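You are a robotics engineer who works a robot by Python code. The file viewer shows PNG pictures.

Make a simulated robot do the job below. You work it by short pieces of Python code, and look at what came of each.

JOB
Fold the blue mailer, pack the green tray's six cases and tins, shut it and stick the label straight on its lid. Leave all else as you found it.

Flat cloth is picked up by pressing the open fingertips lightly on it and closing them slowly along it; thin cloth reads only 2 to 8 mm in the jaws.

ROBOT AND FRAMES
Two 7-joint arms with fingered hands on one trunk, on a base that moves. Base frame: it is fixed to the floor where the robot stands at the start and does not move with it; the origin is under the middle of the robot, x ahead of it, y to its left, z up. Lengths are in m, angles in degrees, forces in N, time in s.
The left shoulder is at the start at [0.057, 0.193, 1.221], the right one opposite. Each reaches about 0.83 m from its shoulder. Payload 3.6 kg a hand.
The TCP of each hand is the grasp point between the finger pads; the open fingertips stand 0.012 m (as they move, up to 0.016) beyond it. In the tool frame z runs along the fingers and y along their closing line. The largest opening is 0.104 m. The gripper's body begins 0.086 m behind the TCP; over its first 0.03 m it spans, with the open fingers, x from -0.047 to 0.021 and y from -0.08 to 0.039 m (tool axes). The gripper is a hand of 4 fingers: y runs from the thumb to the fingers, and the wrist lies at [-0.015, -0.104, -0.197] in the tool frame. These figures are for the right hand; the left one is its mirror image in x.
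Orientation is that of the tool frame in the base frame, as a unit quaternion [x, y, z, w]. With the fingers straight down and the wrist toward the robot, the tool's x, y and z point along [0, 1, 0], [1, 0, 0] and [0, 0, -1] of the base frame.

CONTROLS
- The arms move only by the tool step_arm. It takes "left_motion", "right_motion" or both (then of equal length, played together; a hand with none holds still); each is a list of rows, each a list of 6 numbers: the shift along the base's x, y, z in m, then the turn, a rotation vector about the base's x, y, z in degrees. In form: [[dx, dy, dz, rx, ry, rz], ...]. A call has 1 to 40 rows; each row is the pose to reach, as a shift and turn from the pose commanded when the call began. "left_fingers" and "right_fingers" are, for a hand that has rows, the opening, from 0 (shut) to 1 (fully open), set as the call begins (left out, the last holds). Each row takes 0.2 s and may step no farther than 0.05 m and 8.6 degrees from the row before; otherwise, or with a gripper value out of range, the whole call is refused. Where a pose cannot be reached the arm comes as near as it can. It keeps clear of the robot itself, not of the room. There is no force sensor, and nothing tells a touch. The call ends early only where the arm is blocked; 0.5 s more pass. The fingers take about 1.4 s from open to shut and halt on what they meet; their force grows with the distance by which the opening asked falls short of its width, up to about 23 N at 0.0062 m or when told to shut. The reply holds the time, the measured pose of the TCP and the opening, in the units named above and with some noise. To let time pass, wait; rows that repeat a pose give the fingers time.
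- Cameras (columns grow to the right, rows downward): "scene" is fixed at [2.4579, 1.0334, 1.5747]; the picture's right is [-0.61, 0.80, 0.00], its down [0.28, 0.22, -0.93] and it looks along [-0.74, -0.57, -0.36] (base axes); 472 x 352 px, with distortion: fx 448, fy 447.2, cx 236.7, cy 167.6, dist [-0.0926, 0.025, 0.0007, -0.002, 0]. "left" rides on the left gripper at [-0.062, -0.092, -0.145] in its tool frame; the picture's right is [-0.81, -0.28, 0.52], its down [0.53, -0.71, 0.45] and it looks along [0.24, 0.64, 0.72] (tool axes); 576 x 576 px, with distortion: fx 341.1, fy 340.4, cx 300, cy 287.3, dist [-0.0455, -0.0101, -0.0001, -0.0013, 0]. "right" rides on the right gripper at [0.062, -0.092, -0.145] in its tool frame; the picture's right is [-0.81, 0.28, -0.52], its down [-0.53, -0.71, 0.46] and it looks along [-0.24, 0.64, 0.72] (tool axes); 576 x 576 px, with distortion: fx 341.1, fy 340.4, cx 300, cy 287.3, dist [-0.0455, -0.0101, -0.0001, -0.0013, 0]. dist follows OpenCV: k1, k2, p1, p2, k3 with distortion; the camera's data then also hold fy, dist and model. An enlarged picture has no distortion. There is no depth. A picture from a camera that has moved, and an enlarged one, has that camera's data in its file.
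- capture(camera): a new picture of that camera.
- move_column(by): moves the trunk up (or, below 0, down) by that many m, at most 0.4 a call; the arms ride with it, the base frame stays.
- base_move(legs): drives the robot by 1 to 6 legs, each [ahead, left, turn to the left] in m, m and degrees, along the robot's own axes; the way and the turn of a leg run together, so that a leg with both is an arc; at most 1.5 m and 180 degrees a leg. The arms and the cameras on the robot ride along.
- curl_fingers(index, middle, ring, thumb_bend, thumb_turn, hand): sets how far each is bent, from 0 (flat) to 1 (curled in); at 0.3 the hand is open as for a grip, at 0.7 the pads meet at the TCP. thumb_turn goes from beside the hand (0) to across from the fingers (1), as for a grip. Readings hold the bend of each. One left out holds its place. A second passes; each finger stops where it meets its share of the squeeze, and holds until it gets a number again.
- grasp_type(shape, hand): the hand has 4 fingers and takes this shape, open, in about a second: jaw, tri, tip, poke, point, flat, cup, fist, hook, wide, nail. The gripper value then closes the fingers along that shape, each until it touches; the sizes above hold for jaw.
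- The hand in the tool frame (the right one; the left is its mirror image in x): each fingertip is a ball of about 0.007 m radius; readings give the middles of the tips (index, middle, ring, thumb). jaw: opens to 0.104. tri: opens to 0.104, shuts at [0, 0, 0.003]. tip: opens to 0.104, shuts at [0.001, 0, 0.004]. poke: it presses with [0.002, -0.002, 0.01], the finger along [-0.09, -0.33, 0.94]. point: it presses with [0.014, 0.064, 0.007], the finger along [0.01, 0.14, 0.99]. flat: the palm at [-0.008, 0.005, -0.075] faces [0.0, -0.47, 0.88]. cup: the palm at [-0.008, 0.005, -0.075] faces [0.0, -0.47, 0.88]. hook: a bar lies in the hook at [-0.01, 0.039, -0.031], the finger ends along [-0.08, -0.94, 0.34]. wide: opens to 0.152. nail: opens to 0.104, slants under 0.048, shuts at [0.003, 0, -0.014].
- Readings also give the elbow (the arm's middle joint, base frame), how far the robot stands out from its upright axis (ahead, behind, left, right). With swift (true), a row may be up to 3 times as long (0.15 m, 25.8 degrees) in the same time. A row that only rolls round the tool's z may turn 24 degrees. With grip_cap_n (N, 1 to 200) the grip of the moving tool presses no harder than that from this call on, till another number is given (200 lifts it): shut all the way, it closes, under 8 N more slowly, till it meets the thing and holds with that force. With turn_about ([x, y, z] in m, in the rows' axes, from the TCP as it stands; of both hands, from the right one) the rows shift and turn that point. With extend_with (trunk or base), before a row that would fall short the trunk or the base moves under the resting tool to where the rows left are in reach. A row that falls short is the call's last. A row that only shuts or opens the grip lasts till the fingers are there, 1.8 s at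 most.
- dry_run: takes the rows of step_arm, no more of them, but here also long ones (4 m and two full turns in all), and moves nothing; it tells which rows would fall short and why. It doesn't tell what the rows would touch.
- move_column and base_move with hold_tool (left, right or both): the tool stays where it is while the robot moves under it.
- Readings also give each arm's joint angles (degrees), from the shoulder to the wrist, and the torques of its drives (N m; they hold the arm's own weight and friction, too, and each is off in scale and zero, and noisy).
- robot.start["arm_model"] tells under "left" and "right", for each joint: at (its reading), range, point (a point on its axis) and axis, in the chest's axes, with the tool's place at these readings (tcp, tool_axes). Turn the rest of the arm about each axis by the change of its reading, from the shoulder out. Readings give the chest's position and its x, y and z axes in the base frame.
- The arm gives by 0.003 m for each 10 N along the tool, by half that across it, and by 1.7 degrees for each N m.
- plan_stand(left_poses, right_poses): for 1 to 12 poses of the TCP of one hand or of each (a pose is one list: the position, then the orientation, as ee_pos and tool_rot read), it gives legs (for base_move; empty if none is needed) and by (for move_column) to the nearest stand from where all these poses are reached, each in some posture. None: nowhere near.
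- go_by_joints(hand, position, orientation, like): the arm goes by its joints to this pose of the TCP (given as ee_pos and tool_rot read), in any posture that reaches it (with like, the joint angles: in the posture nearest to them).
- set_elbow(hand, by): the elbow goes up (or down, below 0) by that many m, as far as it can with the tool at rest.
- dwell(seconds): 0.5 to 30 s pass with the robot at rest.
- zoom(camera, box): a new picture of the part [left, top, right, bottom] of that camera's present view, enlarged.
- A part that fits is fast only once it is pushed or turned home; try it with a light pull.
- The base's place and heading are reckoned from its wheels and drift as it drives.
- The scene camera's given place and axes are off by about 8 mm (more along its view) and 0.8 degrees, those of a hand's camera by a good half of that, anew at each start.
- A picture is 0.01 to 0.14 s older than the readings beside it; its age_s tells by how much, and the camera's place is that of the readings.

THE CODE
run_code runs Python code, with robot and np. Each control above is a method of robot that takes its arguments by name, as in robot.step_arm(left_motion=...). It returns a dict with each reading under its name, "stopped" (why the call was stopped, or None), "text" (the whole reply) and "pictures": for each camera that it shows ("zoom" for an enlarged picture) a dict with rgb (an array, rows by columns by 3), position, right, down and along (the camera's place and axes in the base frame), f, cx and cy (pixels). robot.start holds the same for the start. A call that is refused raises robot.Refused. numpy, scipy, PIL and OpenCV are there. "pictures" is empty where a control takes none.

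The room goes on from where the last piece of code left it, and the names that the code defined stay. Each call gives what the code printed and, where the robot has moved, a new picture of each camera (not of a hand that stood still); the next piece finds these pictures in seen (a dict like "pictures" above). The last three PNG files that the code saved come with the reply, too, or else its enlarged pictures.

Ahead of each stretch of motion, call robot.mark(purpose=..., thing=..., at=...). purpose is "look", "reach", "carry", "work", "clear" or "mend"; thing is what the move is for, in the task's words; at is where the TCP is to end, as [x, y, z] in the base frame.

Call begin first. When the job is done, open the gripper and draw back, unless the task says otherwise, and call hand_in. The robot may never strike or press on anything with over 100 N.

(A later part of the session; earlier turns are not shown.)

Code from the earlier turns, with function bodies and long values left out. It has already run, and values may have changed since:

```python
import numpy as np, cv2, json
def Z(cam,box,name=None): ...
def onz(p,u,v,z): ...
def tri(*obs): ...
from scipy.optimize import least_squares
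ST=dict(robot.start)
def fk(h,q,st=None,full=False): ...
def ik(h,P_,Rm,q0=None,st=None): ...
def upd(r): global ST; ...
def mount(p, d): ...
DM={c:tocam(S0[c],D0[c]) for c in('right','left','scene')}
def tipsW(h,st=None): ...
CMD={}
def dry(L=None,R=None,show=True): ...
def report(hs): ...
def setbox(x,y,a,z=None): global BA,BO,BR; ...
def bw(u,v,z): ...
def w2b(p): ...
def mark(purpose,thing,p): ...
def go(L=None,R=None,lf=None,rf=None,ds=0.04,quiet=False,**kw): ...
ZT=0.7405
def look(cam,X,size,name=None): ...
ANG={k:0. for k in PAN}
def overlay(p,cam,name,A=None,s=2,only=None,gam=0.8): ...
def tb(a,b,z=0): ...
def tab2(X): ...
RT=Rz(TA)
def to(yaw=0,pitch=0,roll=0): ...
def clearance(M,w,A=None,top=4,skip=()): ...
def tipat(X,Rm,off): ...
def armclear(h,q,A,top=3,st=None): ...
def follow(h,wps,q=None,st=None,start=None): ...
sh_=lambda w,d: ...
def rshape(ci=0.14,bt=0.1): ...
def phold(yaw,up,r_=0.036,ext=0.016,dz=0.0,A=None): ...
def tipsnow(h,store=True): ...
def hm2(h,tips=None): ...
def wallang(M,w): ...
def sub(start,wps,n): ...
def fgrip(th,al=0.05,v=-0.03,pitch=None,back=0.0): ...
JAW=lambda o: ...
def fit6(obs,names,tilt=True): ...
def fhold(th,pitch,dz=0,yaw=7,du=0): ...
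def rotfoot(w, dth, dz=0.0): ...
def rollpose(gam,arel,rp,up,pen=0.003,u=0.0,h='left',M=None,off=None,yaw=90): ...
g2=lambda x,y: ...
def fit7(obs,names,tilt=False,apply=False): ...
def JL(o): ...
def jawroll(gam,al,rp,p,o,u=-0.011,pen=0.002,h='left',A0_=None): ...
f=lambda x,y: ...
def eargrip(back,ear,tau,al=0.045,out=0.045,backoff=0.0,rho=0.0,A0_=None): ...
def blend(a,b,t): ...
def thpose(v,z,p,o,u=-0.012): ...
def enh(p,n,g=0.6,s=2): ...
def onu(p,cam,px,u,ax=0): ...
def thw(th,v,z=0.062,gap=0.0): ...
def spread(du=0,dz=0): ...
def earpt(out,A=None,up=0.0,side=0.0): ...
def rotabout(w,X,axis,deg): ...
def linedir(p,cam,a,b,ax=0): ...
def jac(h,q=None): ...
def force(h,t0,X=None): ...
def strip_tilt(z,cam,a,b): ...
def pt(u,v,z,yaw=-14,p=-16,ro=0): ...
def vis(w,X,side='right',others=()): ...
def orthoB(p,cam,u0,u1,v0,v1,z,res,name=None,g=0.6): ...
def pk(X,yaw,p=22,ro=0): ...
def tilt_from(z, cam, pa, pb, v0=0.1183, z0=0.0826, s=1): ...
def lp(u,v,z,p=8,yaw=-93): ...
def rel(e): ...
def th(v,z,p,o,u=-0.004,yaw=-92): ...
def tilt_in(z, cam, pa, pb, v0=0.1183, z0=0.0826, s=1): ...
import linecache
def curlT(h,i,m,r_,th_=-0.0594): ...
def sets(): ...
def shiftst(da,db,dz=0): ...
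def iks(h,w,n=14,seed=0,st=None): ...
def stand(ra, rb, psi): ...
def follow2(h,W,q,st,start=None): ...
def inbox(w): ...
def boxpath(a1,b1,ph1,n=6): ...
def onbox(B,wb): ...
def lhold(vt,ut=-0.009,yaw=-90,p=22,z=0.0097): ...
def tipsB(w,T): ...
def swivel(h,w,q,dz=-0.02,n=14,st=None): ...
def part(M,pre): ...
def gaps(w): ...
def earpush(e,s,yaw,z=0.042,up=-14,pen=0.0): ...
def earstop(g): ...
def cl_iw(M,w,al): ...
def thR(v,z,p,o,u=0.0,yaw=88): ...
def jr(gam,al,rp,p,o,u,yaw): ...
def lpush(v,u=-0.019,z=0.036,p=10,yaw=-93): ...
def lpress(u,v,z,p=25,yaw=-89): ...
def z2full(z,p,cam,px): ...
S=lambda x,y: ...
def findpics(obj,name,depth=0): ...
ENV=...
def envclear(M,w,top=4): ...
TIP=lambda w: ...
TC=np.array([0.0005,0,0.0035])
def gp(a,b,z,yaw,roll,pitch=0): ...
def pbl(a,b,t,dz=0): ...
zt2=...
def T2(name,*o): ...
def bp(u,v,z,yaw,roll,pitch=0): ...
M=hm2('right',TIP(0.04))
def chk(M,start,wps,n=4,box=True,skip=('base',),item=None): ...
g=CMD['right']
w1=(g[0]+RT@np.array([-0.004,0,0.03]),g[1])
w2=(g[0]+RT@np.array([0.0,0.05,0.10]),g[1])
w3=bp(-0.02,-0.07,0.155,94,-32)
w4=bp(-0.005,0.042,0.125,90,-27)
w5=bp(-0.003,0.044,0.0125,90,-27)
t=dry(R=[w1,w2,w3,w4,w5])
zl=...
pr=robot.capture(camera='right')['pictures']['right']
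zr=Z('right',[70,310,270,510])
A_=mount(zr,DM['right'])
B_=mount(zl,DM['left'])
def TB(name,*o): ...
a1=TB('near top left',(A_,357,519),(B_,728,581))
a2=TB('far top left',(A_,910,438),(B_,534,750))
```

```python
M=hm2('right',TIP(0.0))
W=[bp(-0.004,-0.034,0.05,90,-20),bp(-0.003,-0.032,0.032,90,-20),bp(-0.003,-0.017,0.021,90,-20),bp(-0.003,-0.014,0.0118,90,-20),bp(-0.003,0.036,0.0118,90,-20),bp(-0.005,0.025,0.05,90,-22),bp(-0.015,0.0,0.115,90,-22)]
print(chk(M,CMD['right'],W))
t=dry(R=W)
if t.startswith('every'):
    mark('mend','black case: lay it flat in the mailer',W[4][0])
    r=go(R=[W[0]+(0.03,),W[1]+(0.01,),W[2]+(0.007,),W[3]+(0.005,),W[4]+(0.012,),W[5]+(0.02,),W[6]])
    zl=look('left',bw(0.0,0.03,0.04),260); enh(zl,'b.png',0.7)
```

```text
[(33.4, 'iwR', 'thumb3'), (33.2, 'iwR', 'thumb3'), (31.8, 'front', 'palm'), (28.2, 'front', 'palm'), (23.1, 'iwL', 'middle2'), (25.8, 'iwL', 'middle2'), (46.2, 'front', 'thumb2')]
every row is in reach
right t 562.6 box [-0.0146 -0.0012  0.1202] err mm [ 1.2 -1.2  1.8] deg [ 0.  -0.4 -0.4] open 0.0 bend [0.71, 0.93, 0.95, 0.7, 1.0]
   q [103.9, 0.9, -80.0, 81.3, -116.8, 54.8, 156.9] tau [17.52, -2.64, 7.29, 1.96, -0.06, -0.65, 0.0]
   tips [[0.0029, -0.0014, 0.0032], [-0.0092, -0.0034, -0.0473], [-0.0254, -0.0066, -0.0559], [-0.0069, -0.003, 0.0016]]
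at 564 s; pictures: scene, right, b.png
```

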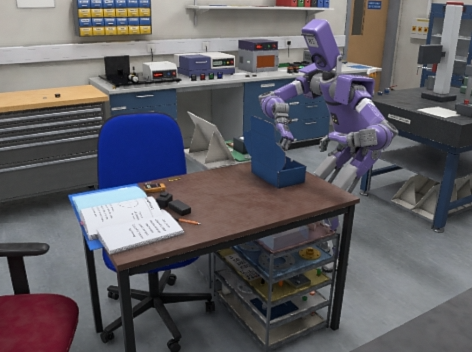

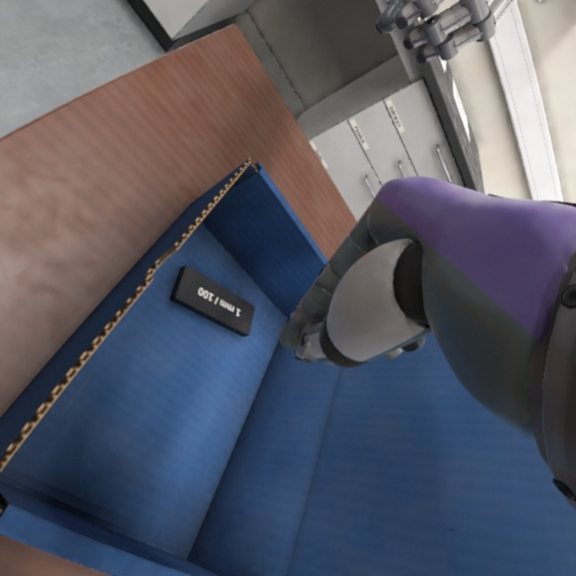

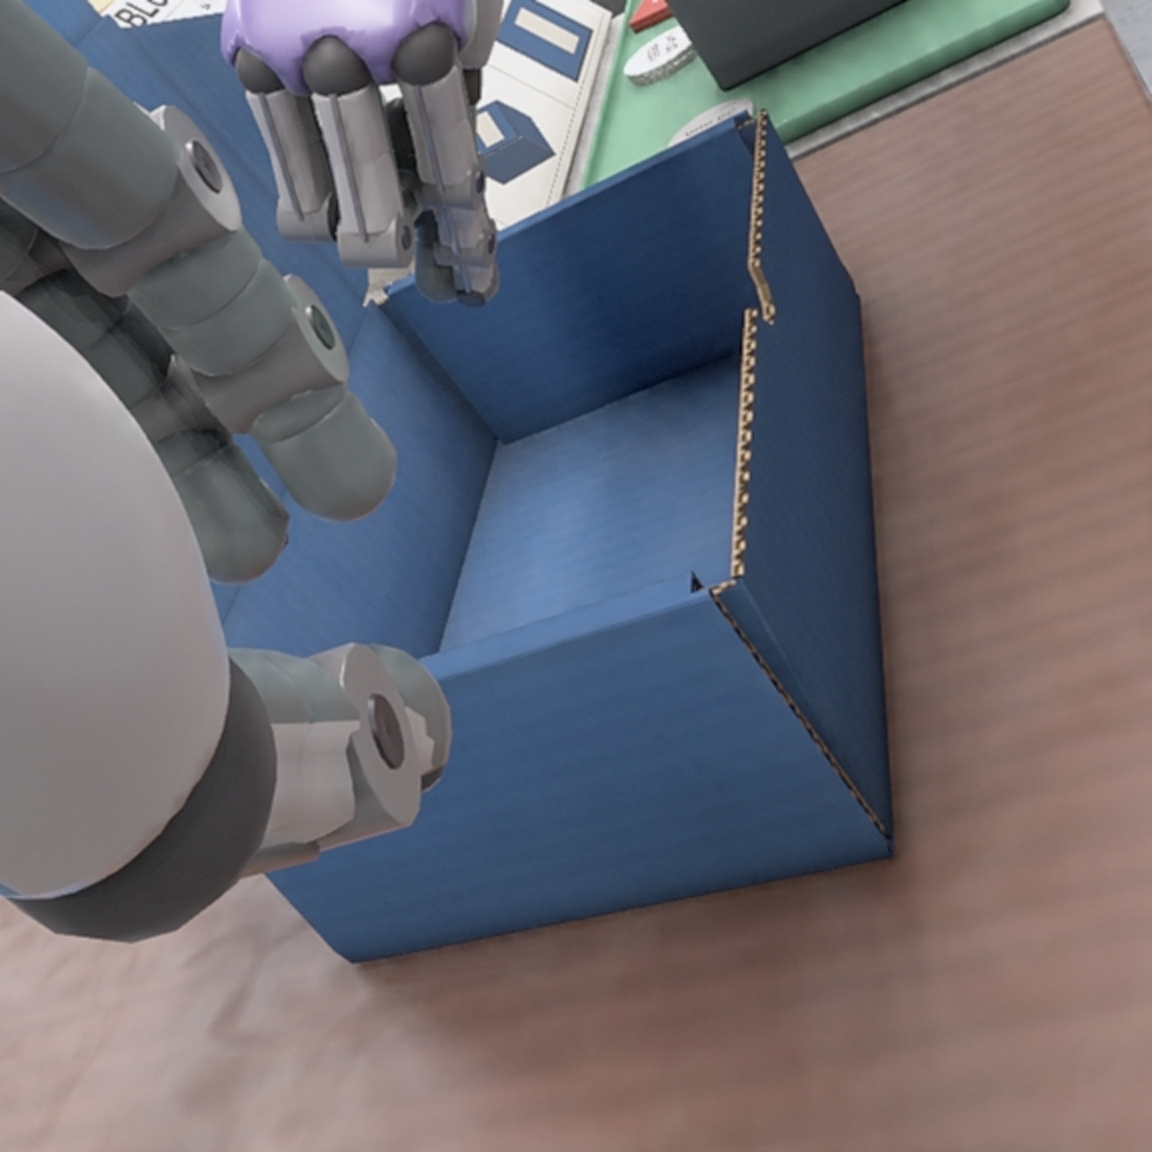

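```python
pr=robot.capture(camera='right')['pictures']['right']; A_=mount(pr,DM['right'])
print('black',[np.round(w2b(onz(A_,x,y,BO[2]+0.0107)),3).tolist() for x,y in[(184,266),(255,306),(248,335),(173,298)]])
B_=mount(zt2,DM['left'])
def circ(p,pts,z):
    X=np.array([tab2(onz(p,*f(x,y),ZT+z))[:2] for x,y in pts]); s=least_squares(lambda c:np.linalg.norm(X-c[:2],axis=1)-c[2],[*X.mean(0),0.02]); return np.round(s.x,4),np.round(s.fun*1000,1)
print('flat',circ(B_,[(288,858),(305,825),(350,793),(400,772),(435,766),(451,777),(450,795)],0.0138))
print('grid',circ(B_,[(204,712),(215,682),(250,650),(305,625),(331,660),(290,693),(240,718),(215,721)],0.0138))
NAIL=lambda w:[[0.002,0.007+w/2,-0.014],[-0.009,-0.0045,-0.046],[-0.025,-0.007,-0.056],[0.002,-0.008-w/2,-0.0147]]
NC=np.array([0.002,-0.0005,-0.0143])
def np_(a,b,z,yaw,roll,pitch=0): return tipat(tb(a,b,z),to(yaw,pitch,roll),NC)
for y,ro in[(25,-25),(15,-20),(0,-15),(-20,-10),(-30,0),(150,0),(145,-10)]:
    g=np_(0.1756,-0.0517,0.013,y,ro); print(y,ro,envclear(hm2('right',NAIL(0.048)),g,3))
    for q in iks('right',g,10)[:3]: print('     ',np.round(q).astype(int).tolist(),np.round(tab2(fk('right',q,None,full=True)[2][3]),2))
```

```text
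black [[-0.048, 0.059, 0.011], [0.029, 0.083, 0.011], [0.036, 0.054, 0.011], [-0.04, 0.031, 0.011]]
flat (array([ 0.1767, -0.0523,  0.0233]), array([-1.5,  1.6,  0.7, -0.9, -0.7, -0.4,  1.2]))
grid (array([ 0.2149, -0.1997,  0.0274]), array([-2.5,  0.5,  3.2, -2.4, -0.8,  1.4,  1.4, -0.9]))
25 -25 [(-2, 'rimL', 'index7'), (15, 'label', 'palm'), (24, 'rimB', 'index5')]
      [62, 25, -50, 106, 4, -79, 16] [-0.14 -0.25  0.13]
      [109, 32, -110, 106, -157, 67, -119] [-0.04 -0.29  0.3 ]
      [40, -15, -8, 106, 162, 73, 146] [-0.22 -0.05  0.08]
15 -20 [(3, 'rimL', 'index6'), (13, 'label', 'palm'), (19, 'rimB', 'index5')]
      [70, 28, -60, 105, 10, -82, 34] [-0.11 -0.26  0.16]
      [49, 6, -28, 105, -9, -82, 2] [-0.18 -0.15  0.09]
      [110, 30, -111, 105, -152, 70, -109] [-0.03 -0.28  0.31]
0 -15 [(10, 'label', 'palm'), (14, 'rimL', 'thumb6'), (17, 'rimB', 'index5')]
      [50, 4, -29, 102, -14, -88, 17] [-0.17 -0.14  0.09]
      [70, 24, -58, 102, 8, -89, 47] [-0.11 -0.25  0.16]
      [112, 27, -112, 102, -146, 75, -95] [-0.02 -0.27  0.32]
-20 -10 [(2, 'rimL', 'thumb6'), (6, 'label', 'palm'), (15, 'disp', 'palm')]
      [53, 1, -30, 99, -21, -95, 36] [-0.16 -0.13  0.1 ]
      [117, 21, -118, 99, -136, 78, -74] [-0.   -0.24  0.34]
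      [74, 22, -63, 99, 9, -98, 68] [-0.09 -0.23  0.17]
-30 0 [(-4, 'label', 'palm'), (-2, 'rimL', 'thumb6'), (-1, 'disp', 'palm')]
      [51, 2, -28, 101, -19, -94, 48] [-0.17 -0.13  0.09]
      [120, 23, -122, 101, -136, 74, -58] [-0.01 -0.24  0.35]
      [71, 23, -58, 101, 8, -97, 79] [-0.1  -0.24  0.16]
150 0 [(-4, 'rimL', 'index7'), (8, 'label', 'palm'), (27, 'disp', 'thumb1')]
      [103, 5, -88, 27, -72, 100, 46] [ 0.   -0.15  0.28]
      [102, 5, -83, 27, 103, -101, -133] [ 0.   -0.15  0.28]
      [101, -20, 78, 27, 115, 110, 20] [-0.   -0.07  0.28]
145 -10 [(-6, 'rimL', 'index7'), (-4, 'label', 'palm'), (13, 'disp', 'thumb1')]
      [104, 18, -91, 46, 118, -87, -130] [-0.01 -0.21  0.28]
      [102, 18, -86, 46, -66, 89, 51] [-0.01 -0.21  0.27]
at 566 s; pictures: none, as the robot has not moved
```

```python
pre=np_(0.165,-0.02,0.085,10,-18)
sols=iks('right',pre,16)
for q in sols: print(np.round(q).astype(int).tolist(),np.round(tab2(fk('right',q,None,full=True)[2][3]),2))
q0=np.array(ST['right_joint angles'],float)
qN,e_,a_=ik('right',pre[0],pre[1],[75,28,-62,105,10,-85,38]); print(np.round(qN),e_,a_)
M=hm2('right',TIP(0.0))
for t in np.linspace(0,1,11):
    q=q0+(qN-q0)*t; w=fk('right',q); print(round(t,1),np.round(tab2(w[0]),3),envclear(M,w,1),clearance(M,w,ANG,1,skip=('base',)))
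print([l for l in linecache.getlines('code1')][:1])
import linecache
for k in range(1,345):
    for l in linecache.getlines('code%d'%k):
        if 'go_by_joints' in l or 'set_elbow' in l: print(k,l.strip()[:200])
```

```text
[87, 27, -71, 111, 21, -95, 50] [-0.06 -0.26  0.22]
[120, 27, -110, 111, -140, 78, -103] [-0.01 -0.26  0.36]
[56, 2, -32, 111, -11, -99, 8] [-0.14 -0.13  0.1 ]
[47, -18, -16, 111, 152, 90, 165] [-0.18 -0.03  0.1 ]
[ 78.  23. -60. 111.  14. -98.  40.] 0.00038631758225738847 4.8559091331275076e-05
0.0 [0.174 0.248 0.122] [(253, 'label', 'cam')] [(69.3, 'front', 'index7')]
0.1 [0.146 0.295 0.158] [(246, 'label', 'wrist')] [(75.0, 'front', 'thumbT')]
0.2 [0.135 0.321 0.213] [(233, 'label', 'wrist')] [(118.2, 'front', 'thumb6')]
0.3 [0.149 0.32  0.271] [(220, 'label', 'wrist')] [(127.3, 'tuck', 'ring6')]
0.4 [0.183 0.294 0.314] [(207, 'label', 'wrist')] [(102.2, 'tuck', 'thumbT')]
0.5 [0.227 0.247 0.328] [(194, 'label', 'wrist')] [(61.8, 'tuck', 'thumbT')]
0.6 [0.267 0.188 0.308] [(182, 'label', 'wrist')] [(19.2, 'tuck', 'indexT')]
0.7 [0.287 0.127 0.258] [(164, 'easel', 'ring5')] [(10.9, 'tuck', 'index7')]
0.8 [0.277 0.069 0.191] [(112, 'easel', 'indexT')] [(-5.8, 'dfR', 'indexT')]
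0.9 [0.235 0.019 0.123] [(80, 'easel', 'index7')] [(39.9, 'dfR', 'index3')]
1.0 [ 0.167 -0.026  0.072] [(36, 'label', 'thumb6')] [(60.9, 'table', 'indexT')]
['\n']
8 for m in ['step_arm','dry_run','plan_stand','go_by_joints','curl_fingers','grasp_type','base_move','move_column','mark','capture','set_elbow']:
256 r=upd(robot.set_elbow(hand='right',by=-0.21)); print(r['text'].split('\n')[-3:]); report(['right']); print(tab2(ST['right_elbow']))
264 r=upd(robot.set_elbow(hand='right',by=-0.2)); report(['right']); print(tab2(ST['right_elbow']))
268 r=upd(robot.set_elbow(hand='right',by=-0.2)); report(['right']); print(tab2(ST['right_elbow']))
at 566 s; pictures: none, as the robot has not moved
```

```python
mir=lambda T:(np.array(T,float)*[-1,1,1])
NCL=NC*[-1,1,1]; TCL=TC*[-1,1,1]
for y in(-20,-30,-35):
    g=tipat(tb(0.1765,-0.052,0.0135),to(y,0,0),TCL); p1=(tb(0.05,0.2,0.19),to(-60,15)); p2=(g[0]+[0,0,0.09],g[1])
    print(y,envclear(hm2('left',mir(JAW(0.55))),g,4))
    for q,e_,a_ in follow('left',[p1,p2,g]): print('    ',np.round(q).astype(int).tolist(),round(e_,1),round(a_,1),armclear('left',q,ANG,1))
    dry(L=[p1,p2,g])
for y in(150,155,160):
    g=np_(0.1765,-0.052,0.013,y,0); print(y,envclear(hm2('right',NAIL(0.048)),g,3)); dry(R=[(tb(0.17,0.05,0.13),to(120,0,-10)),(g[0]+[0,0,0.08],g[1]),g])
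```

```text
-20 [(5, 'rimL', 'ringT'), (11, 'label', 'thumb1'), (17, 'rimB', 'ring7'), (31, 'disp', 'palm')]
     [40, 49, 5, 139, -100, 78, 170] 0.0 0.0 ([(221, 'front', 5)], array([-0.372,  0.248,  0.18 ]), array([-0.199,  0.094,  0.353]))
     [61, -10, -13, 97, -162, 88, 170] 56.1 21.5 ([(88, 'front', 5)], array([-0.286, -0.056,  0.123]), array([-0.053, -0.141,  0.273]))
     [54, -8, -15, 88, -162, 73, 170] 48.2 19.7 ([(36, 'front', 7)], array([-0.315, -0.043,  0.103]), array([-0.058, -0.149,  0.183]))
left hand would fall short: row 2, 3 (row 2: the arm would meet the other arm; short by 0.269 m and 39.0 degrees; the last pose is in reach with the trunk moved by 0.05 m; with extend_with the robot looks for a place from which the rows are in reach)
-30 [(0, 'rimL', 'thumbT'), (14, 'label', 'thumb0'), (16, 'rimB', 'ring7'), (28, 'disp', 'palm')]
     [40, 49, 5, 139, -100, 78, 170] 0.0 0.0 ([(221, 'front', 5)], array([-0.372,  0.248,  0.18 ]), array([-0.199,  0.094,  0.353]))
     [64, -9, -17, 95, -162, 91, 170] 38.1 14.5 ([(93, 'front', 4)], array([-0.273, -0.058,  0.132]), array([-0.053, -0.165,  0.287]))
     [57, -7, -21, 87, -162, 76, 170] 32.2 13.1 ([(48, 'front', 6)], array([-0.301, -0.042,  0.11 ]), array([-0.057, -0.172,  0.198]))
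left hand would fall short: row 2, 3 (row 2: the arm would meet the other arm; short by 0.269 m and 31.0 degrees; the last pose is in reach with the trunk moved by 0.05 m; with extend_with the robot looks for a place from which the rows are in reach)
-35 [(-3, 'rimL', 'thumbT'), (16, 'label', 'thumb0'), (16, 'rimB', 'ring7'), (27, 'disp', 'palm')]
     [40, 49, 5, 139, -100, 78, 170] 0.0 0.0 ([(221, 'front', 5)], array([-0.372,  0.248,  0.18 ]), array([-0.199,  0.094,  0.353]))
     [65, -9, -19, 94, -162, 91, 170] 28.9 11.0 ([(96, 'front', 4)], array([-0.269, -0.06 ,  0.136]), array([-0.056, -0.177,  0.293]))
     [58, -6, -23, 87, -162, 77, 170] 24.0 9.8 ([(53, 'front', 6)], array([-0.296, -0.042,  0.113]), array([-0.059, -0.182,  0.203]))
left hand would fall short: row 2, 3 (row 2: the arm would meet the other arm; short by 0.269 m and 26.0 degrees; the last pose is in reach with the trunk moved by 0.05 m; with extend_with the robot looks for a place from which the rows are in reach)
150 [(-4, 'rimL', 'index7'), (8, 'label', 'palm'), (27, 'disp', 'thumb1')]
every row is in reach
155 [(0, 'rimL', 'index7'), (8, 'label', 'palm'), (25, 'rimB', 'thumb5')]
every row is in reach
160 [(3, 'rimL', 'index7'), (7, 'label', 'palm'), (24, 'rimB', 'thumb5')]
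every row is in reach
at 571 s; pictures: scene
```

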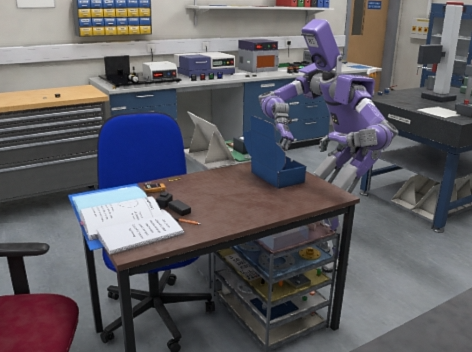

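```python
pre=np_(0.1765,-0.045,0.072,157,6); w1=(tb(0.165,0.14,0.13),to(112,0,-10)); w2=(tb(0.17,0.03,0.10),to(140,0,0))
print(chk(hm2('right',TIP(0.03)),CMD['right'],[w1,w2,pre]), envclear(hm2('right',TIP(0.104)),pre))
t=dry(R=[w1,w2,pre])
if t.startswith('every'):
    mark('reach','FLAT tin',tb(0.1765,-0.052,0.0))
    r=go(R=[w1,w2,pre],rf=0.5,quiet=True)
    r=upd(robot.grasp_type(shape='nail',hand='right')); report(['right'])
    zr=look('right',tb(0.1765,-0.052,0.01),200); enh(zr,'a.png',0.8)
    zl=look('left',tb(0.1765,-0.052,0.04),110); enh(zl,'b.png',0.8)
```

```text
[(32.6, 'stR', 'thumbT'), (25.9, 'stR', 'indexT'), (34, 'label', 'index6')] [(33, 'rimL', 'indexT'), (38, 'label', 'middle6'), (39, 'rimB', 'thumbT'), (49, 'easel', 'thumbT')]
every row is in reach
right t 576.7 box [-0.0207 -0.2941  0.0573] err mm [-2.  -0.3 -0.3] deg [ 0.1 -0.1 -0.1] open 0.0937 bend [0.33, 0.93, 0.95, 0.35, 0.98]
   q [107.2, 2.9, -81.6, 29.8, -80.3, 110.6, 50.1] tau [20.32, -0.42, 3.44, 1.13, 0.28, 0.56, 0.02]
   tips [[-0.0002, 0.0539, 0.0034], [-0.0092, -0.0034, -0.0473], [-0.0254, -0.0066, -0.0559], [-0.0001, -0.0591, 0.0026]]
at 580 s; pictures: scene, right, a.png, b.png
```

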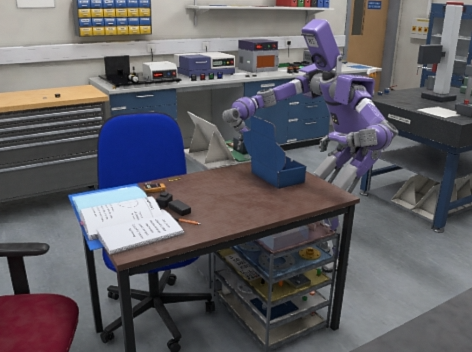

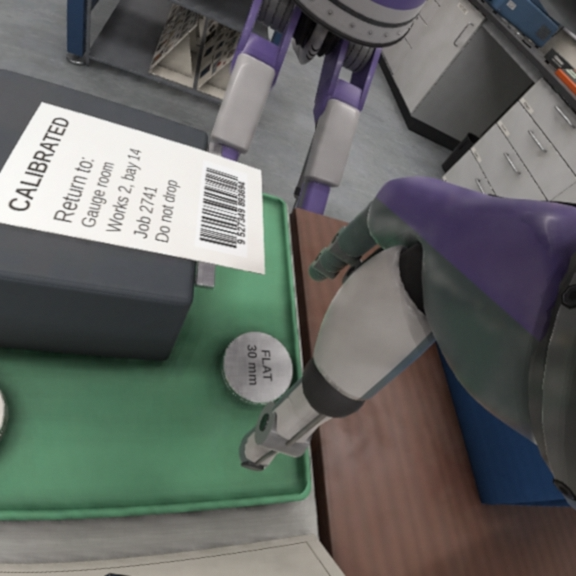

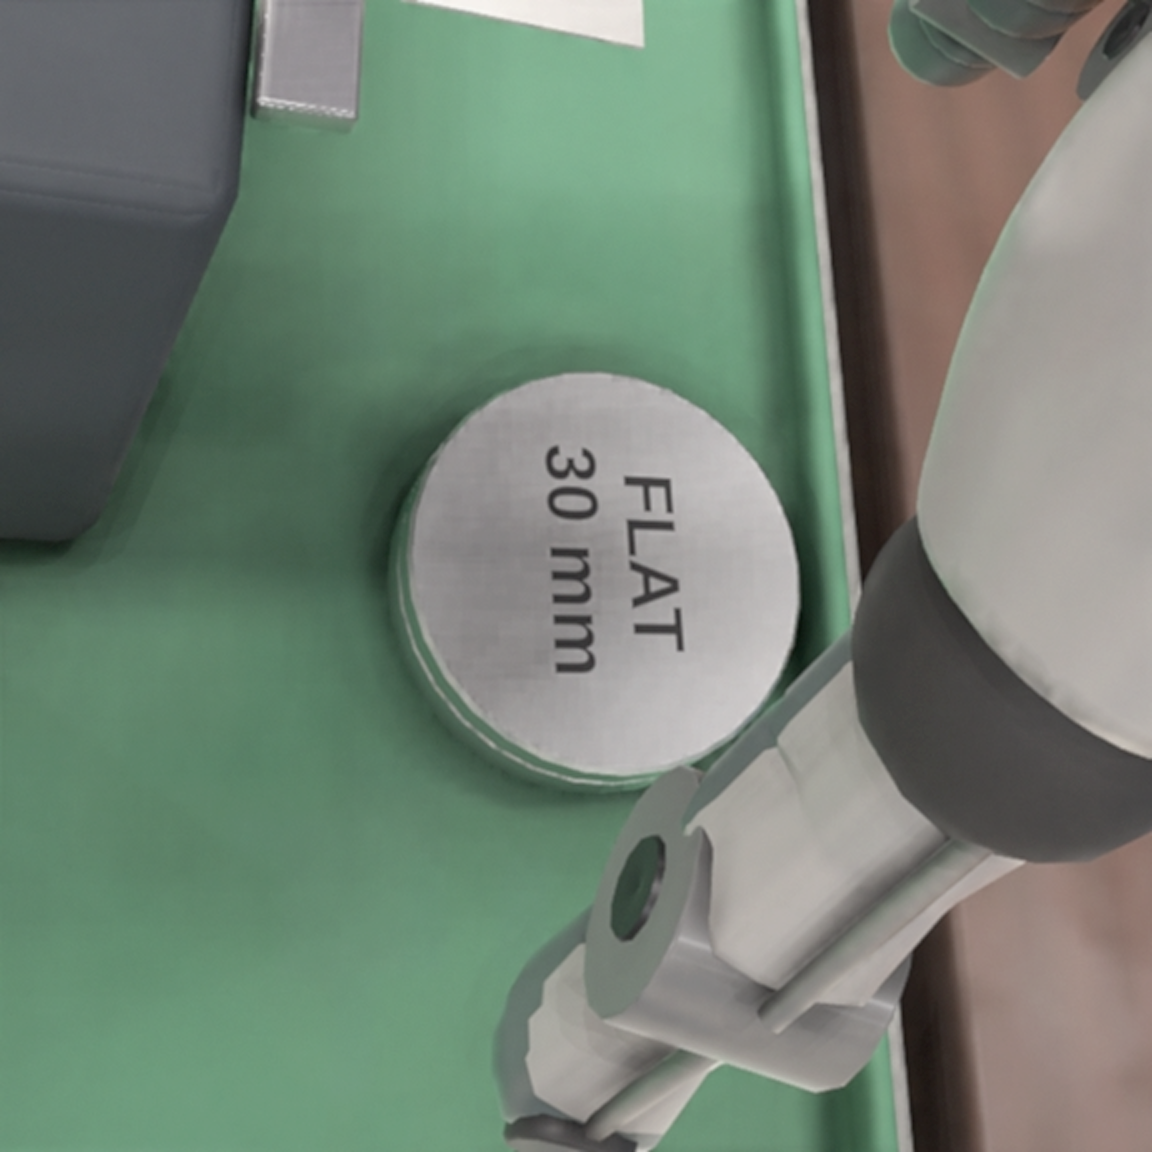

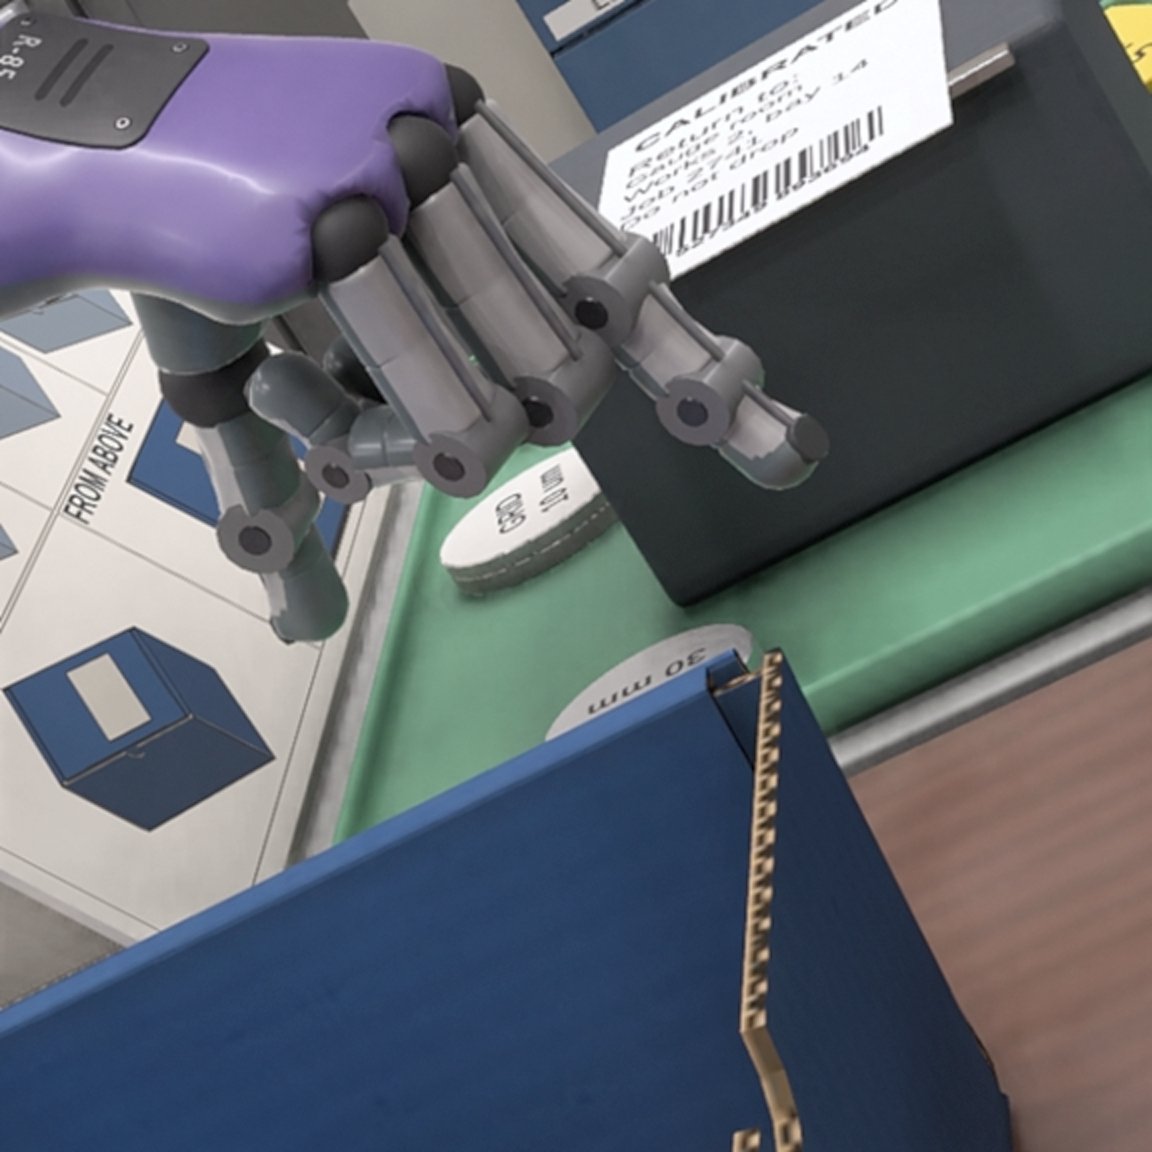

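```python
A_=mount(zr,DM['right']); B_=mount(zl,DM['left']); pr=robot.capture(camera='right')['pictures']['right']; C_=mount(pr,DM['right'])
T2('3 of 30',(A_,571,463),(B_,698,658)); T2('last m',(A_,575,655),(B_,597,707))
T2('label far-left',(A_,644,46),(mount(zt2,DM['left']),316,529)); T2('label near-left',(C_,522,338),(B_,953,124))
T2('disp far-left bottom',(A_,85,535),(B_,683,604))
for z_ in(0.0135,0.015): print(circ(A_,[(590,372),(500,392),(425,470),(410,570),(450,690),(520,752),(610,776),(700,757),(790,660),(800,590),(770,490),(690,405)],z_))
for px in[(795,100),(812,300),(835,560)]: print('rim top',np.round(tab2(onz(A_,*f(*px),ZT+0.0135)),4))
for px in[(100,1012),(400,1003),(590,995)]: print('rimB top',np.round(tab2(onz(C_,*f(*px),ZT+0.0135)),4))
LABPIC=pr
```

```text
3 of 30 [ 0.1651 -0.0551  0.0139] [0.0006, 0.0006]
last m [ 0.187  -0.0547  0.0143] [0.0005, 0.0005]
label far-left [ 0.1544 -0.0713  0.0801] [0.0005, 0.0005]
label near-left [ 0.0778 -0.0723  0.0799] [0.0003, 0.0003]
disp far-left bottom [ 0.175  -0.1049  0.0071] [0.0011, 0.0011]
(array([ 0.1769, -0.0501,  0.023 ]), array([ 0.2,  0.2,  0.1, -0.4,  0.1,  0.2, -0.1, -0.2,  0.3,  0.1, -0.3, -0.2]))
(array([ 0.1775, -0.0507,  0.0228]), array([ 0.2,  0.2,  0.1, -0.4,  0.1,  0.2, -0.1, -0.2,  0.3,  0.1, -0.3, -0.2]))
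rim top [ 0.11   -0.023   0.0135]
rim top [ 0.1401 -0.0227  0.0135]
rim top [ 0.1741 -0.0222  0.0135]
rimB top [ 0.248  -0.1459  0.0135]
rimB top [ 0.2486 -0.0821  0.0135]
rimB top [ 0.2501 -0.0309  0.0135]
at 582 s; pictures: none, as the robot has not moved
```

```python
ENV.update(rimB=([0.246,-0.35,0],[0.252,-0.022,0.0135]),rimL=([0.016,-0.025,0],[0.252,-0.020,0.0135]))
cF=np.array([0.177,-0.0503])
g1=np_(cF[0],cF[1],0.04,157,4)
r=go(R=[g1+(0.008,)],rf=0.5)
print(np.round([tab2(x) for x in tipsW('right')[[0,3]]],4))
zr=look('right',tb(0.177,-0.05,0.025),200); enh(zr,'a.png',0.8)
zl=look('left',tb(0.1765,-0.052,0.04),96); enh(zl,'b.png',0.8)
```

```text
right t 585.0 box [-0.0199 -0.3015  0.0274] err mm [-1.8 -2.9  1.8] deg [-0.1 -0.3 -0.4] open 0.0535 bend [0.6, 0.94, 0.96, 0.38, 1.0]
   q [104.8, 1.3, -82.4, 23.3, -81.5, 107.5, 43.5] tau [20.5, -0.97, 2.71, 0.82, 0.26, 0.62, -0.04]
   tips [[0.0006, 0.0292, -0.0108], [-0.0091, -0.0043, -0.0491], [-0.0251, -0.0069, -0.0565], [-0.0005, -0.03, -0.0107]]
[[ 0.1484 -0.0404  0.038 ]
 [ 0.2031 -0.0629  0.0382]]
at 585 s; pictures: scene, right, a.png, b.png
```

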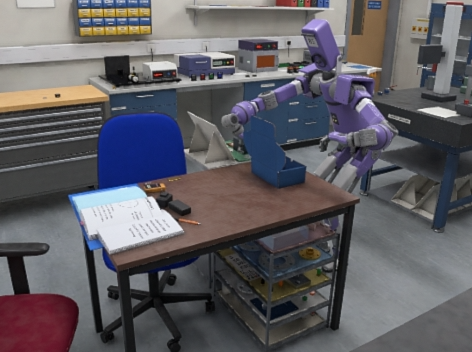

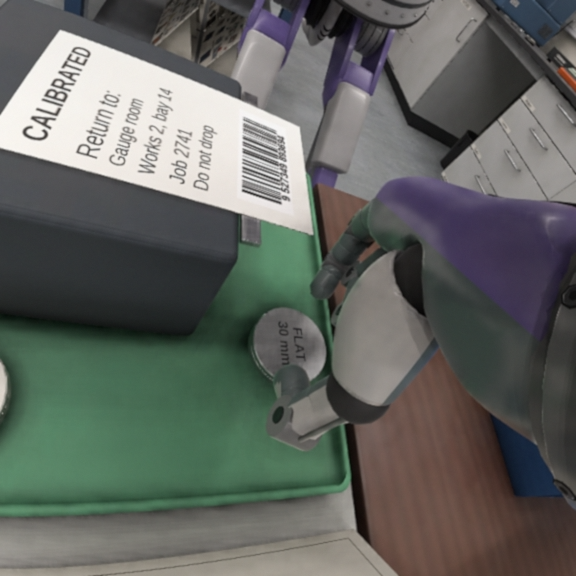

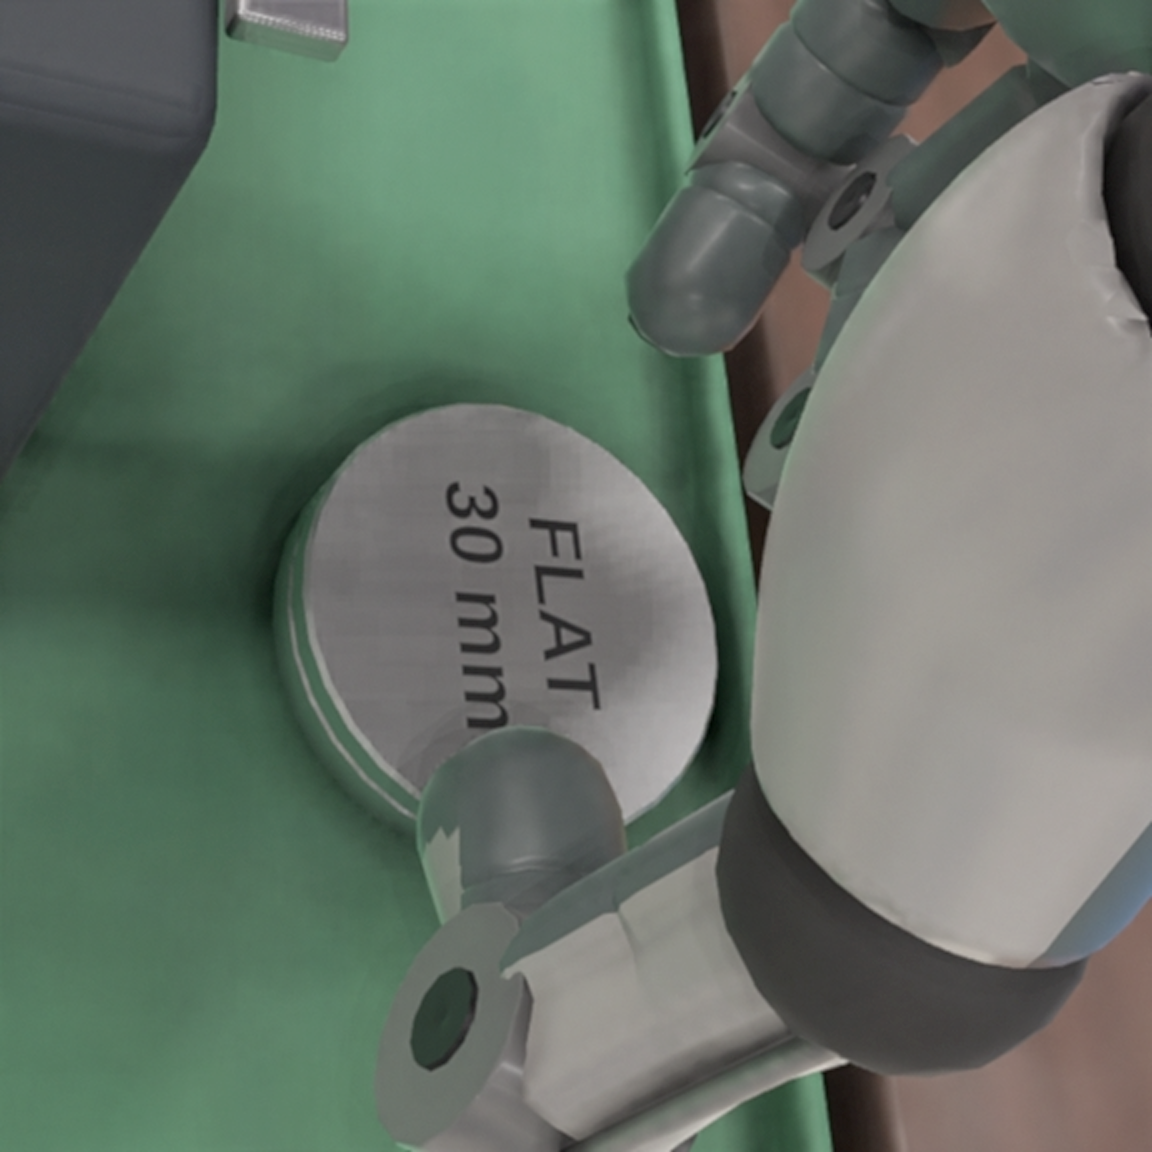

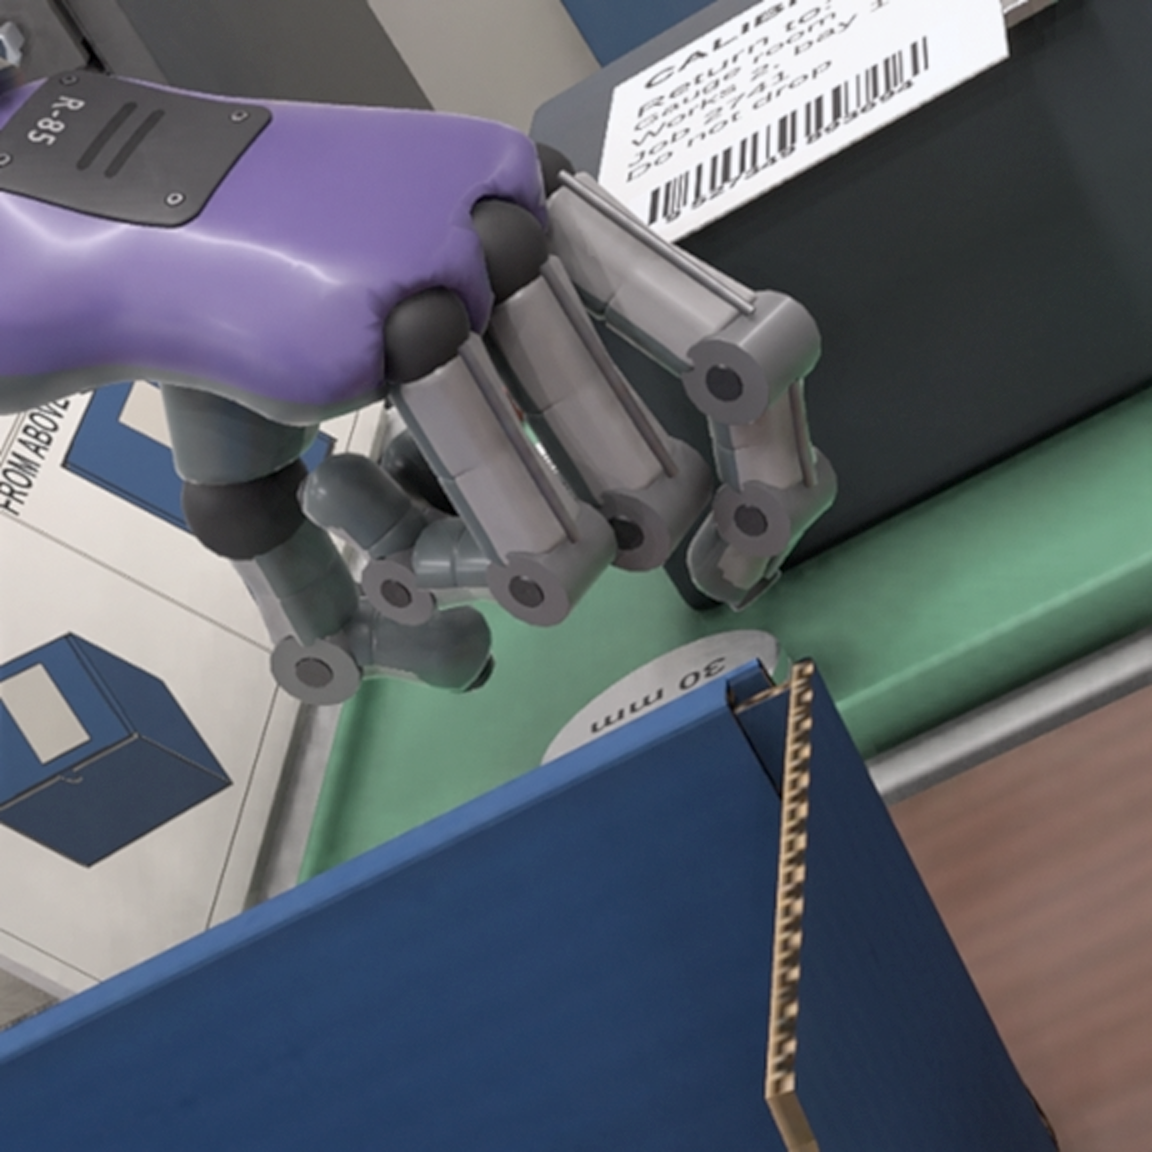

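```python
A_=mount(zr,DM['right'])
print(circ(A_,[(480,404),(400,423),(330,490),(305,590),(340,710),(410,790),(670,790),(716,670),(690,540),(600,445)],0.014))
cur=np.mean([tab2(x) for x in tipsW('right')[[0,3]]],0); print(cur)
g2=(CMD['right'][0]+RT@np.array([0.177-cur[0],-0.0503-cur[1],-0.010]),CMD['right'][1])
r=go(R=[g2+(0.005,)],rf=0.55)
print(np.round([tab2(x) for x in tipsW('right')[[0,3]]],4))
zr=look('right',tb(0.177,-0.05,0.02),200); enh(zr,'a.png',0.8)
```

```text
(array([ 0.1766, -0.0504,  0.0228]), array([ 0. , -0.2, -0.1,  0.1,  0.1,  0. , -0.1, -0.3,  0.5, -0. ]))
[ 0.1758 -0.0516  0.0381]
right t 586.1 box [-0.0192 -0.299   0.0162] err mm [-2.4 -1.7  0.6] deg [-0.1 -0.3 -0.4] open 0.0568 bend [0.52, 0.93, 0.95, 0.38, 1.0]
   q [105.4, -4.4, -90.1, 11.7, -76.0, 106.5, 37.0] tau [20.0, -0.43, 1.92, 0.58, 0.13, 0.63, 0.05]
   tips [[0.0, 0.0357, -0.0062], [-0.0089, -0.0044, -0.0466], [-0.0253, -0.0067, -0.0545], [-0.0001, -0.0362, -0.0077]]
[[ 0.1431 -0.035   0.0222]
 [ 0.2092 -0.0634  0.0241]]
at 586 s; pictures: scene, right, a.png
```

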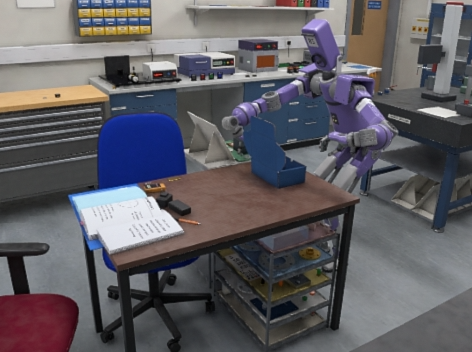

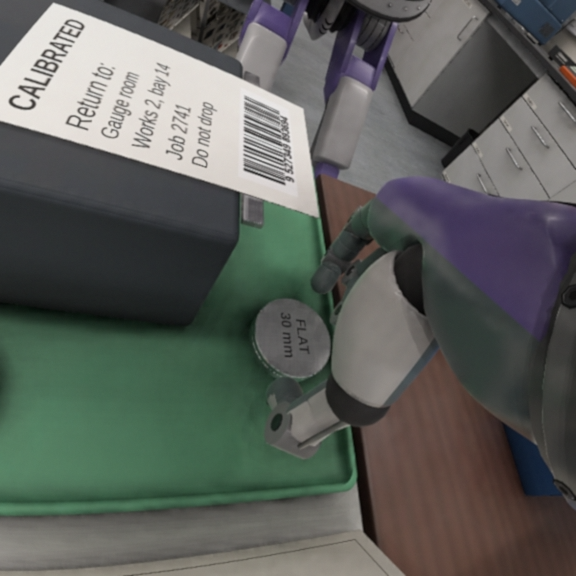

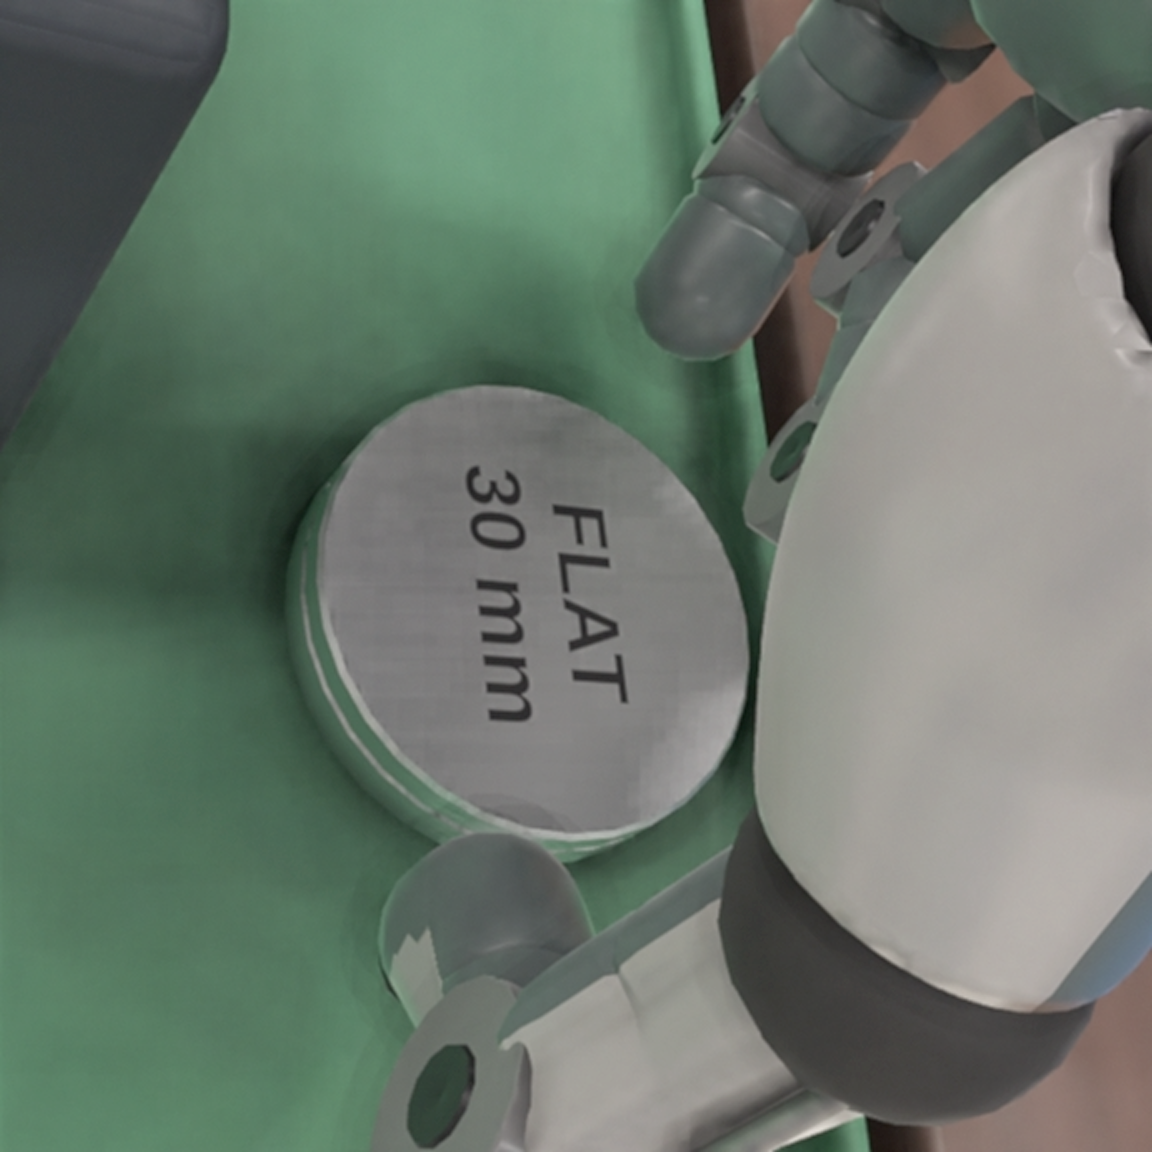

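```python
g0=CMD['right']; g=(g0[0]+RT@np.array([0.0005,-0.0008,-0.012]),g0[1]); gb=(g[0]+[0,0,-0.003],g[1])
t=dry(R=[g,gb])
tau0=np.array(ST['right_joint torques'])
kw={} if t.startswith('every') else dict(extend_with='trunk')
r=go(R=[g+(0.006,)],**kw); print(force('right',tau0),np.round([tab2(x) for x in tipsW('right')[[0,3]]],4))
zr=look('right',tb(0.177,-0.05,0.02),200); enh(zr,'a.png',0.8)
```

```text
right hand would fall short: row 1, 2 (row 1: the arm is stretched; short by 0.012 m and 0.0 degrees; the last pose is in reach with the trunk moved by -0.15 m; with extend_with the robot looks for a place from which the rows are in reach)
STOPPED stopped in row 1 (left hand): the arm was blocked; the commanded pose is now the measured one
NOTE ['moved under the tool (ahead, left, up): [0.0, 0.0, -0.213]', 'stopped in row 1 (left hand): the arm was blocked; the commanded pose is now the measured one']
right t 589.7 box [-0.0192 -0.2988  0.018 ] err mm [-2.9 -0.7 14.4] deg [ 0.1 -0.4 -0.2] open 0.0568 bend [0.52, 0.93, 0.95, 0.38, 1.0]
   q [133.9, 19.9, -80.9, 65.7, -58.3, 115.2, 76.4] tau [18.48, -0.43, 5.67, -0.06, 0.34, 0.19, -0.03]
   tips [[0.0, 0.0357, -0.0062], [-0.0089, -0.0044, -0.0466], [-0.0253, -0.0067, -0.0545], [-0.0001, -0.0362, -0.0077]]
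[2.5 2.5 0.3] [[ 0.1431 -0.0349  0.024 ]
 [ 0.2092 -0.0631  0.0259]]
at 590 s; pictures: scene, left, a.png
```

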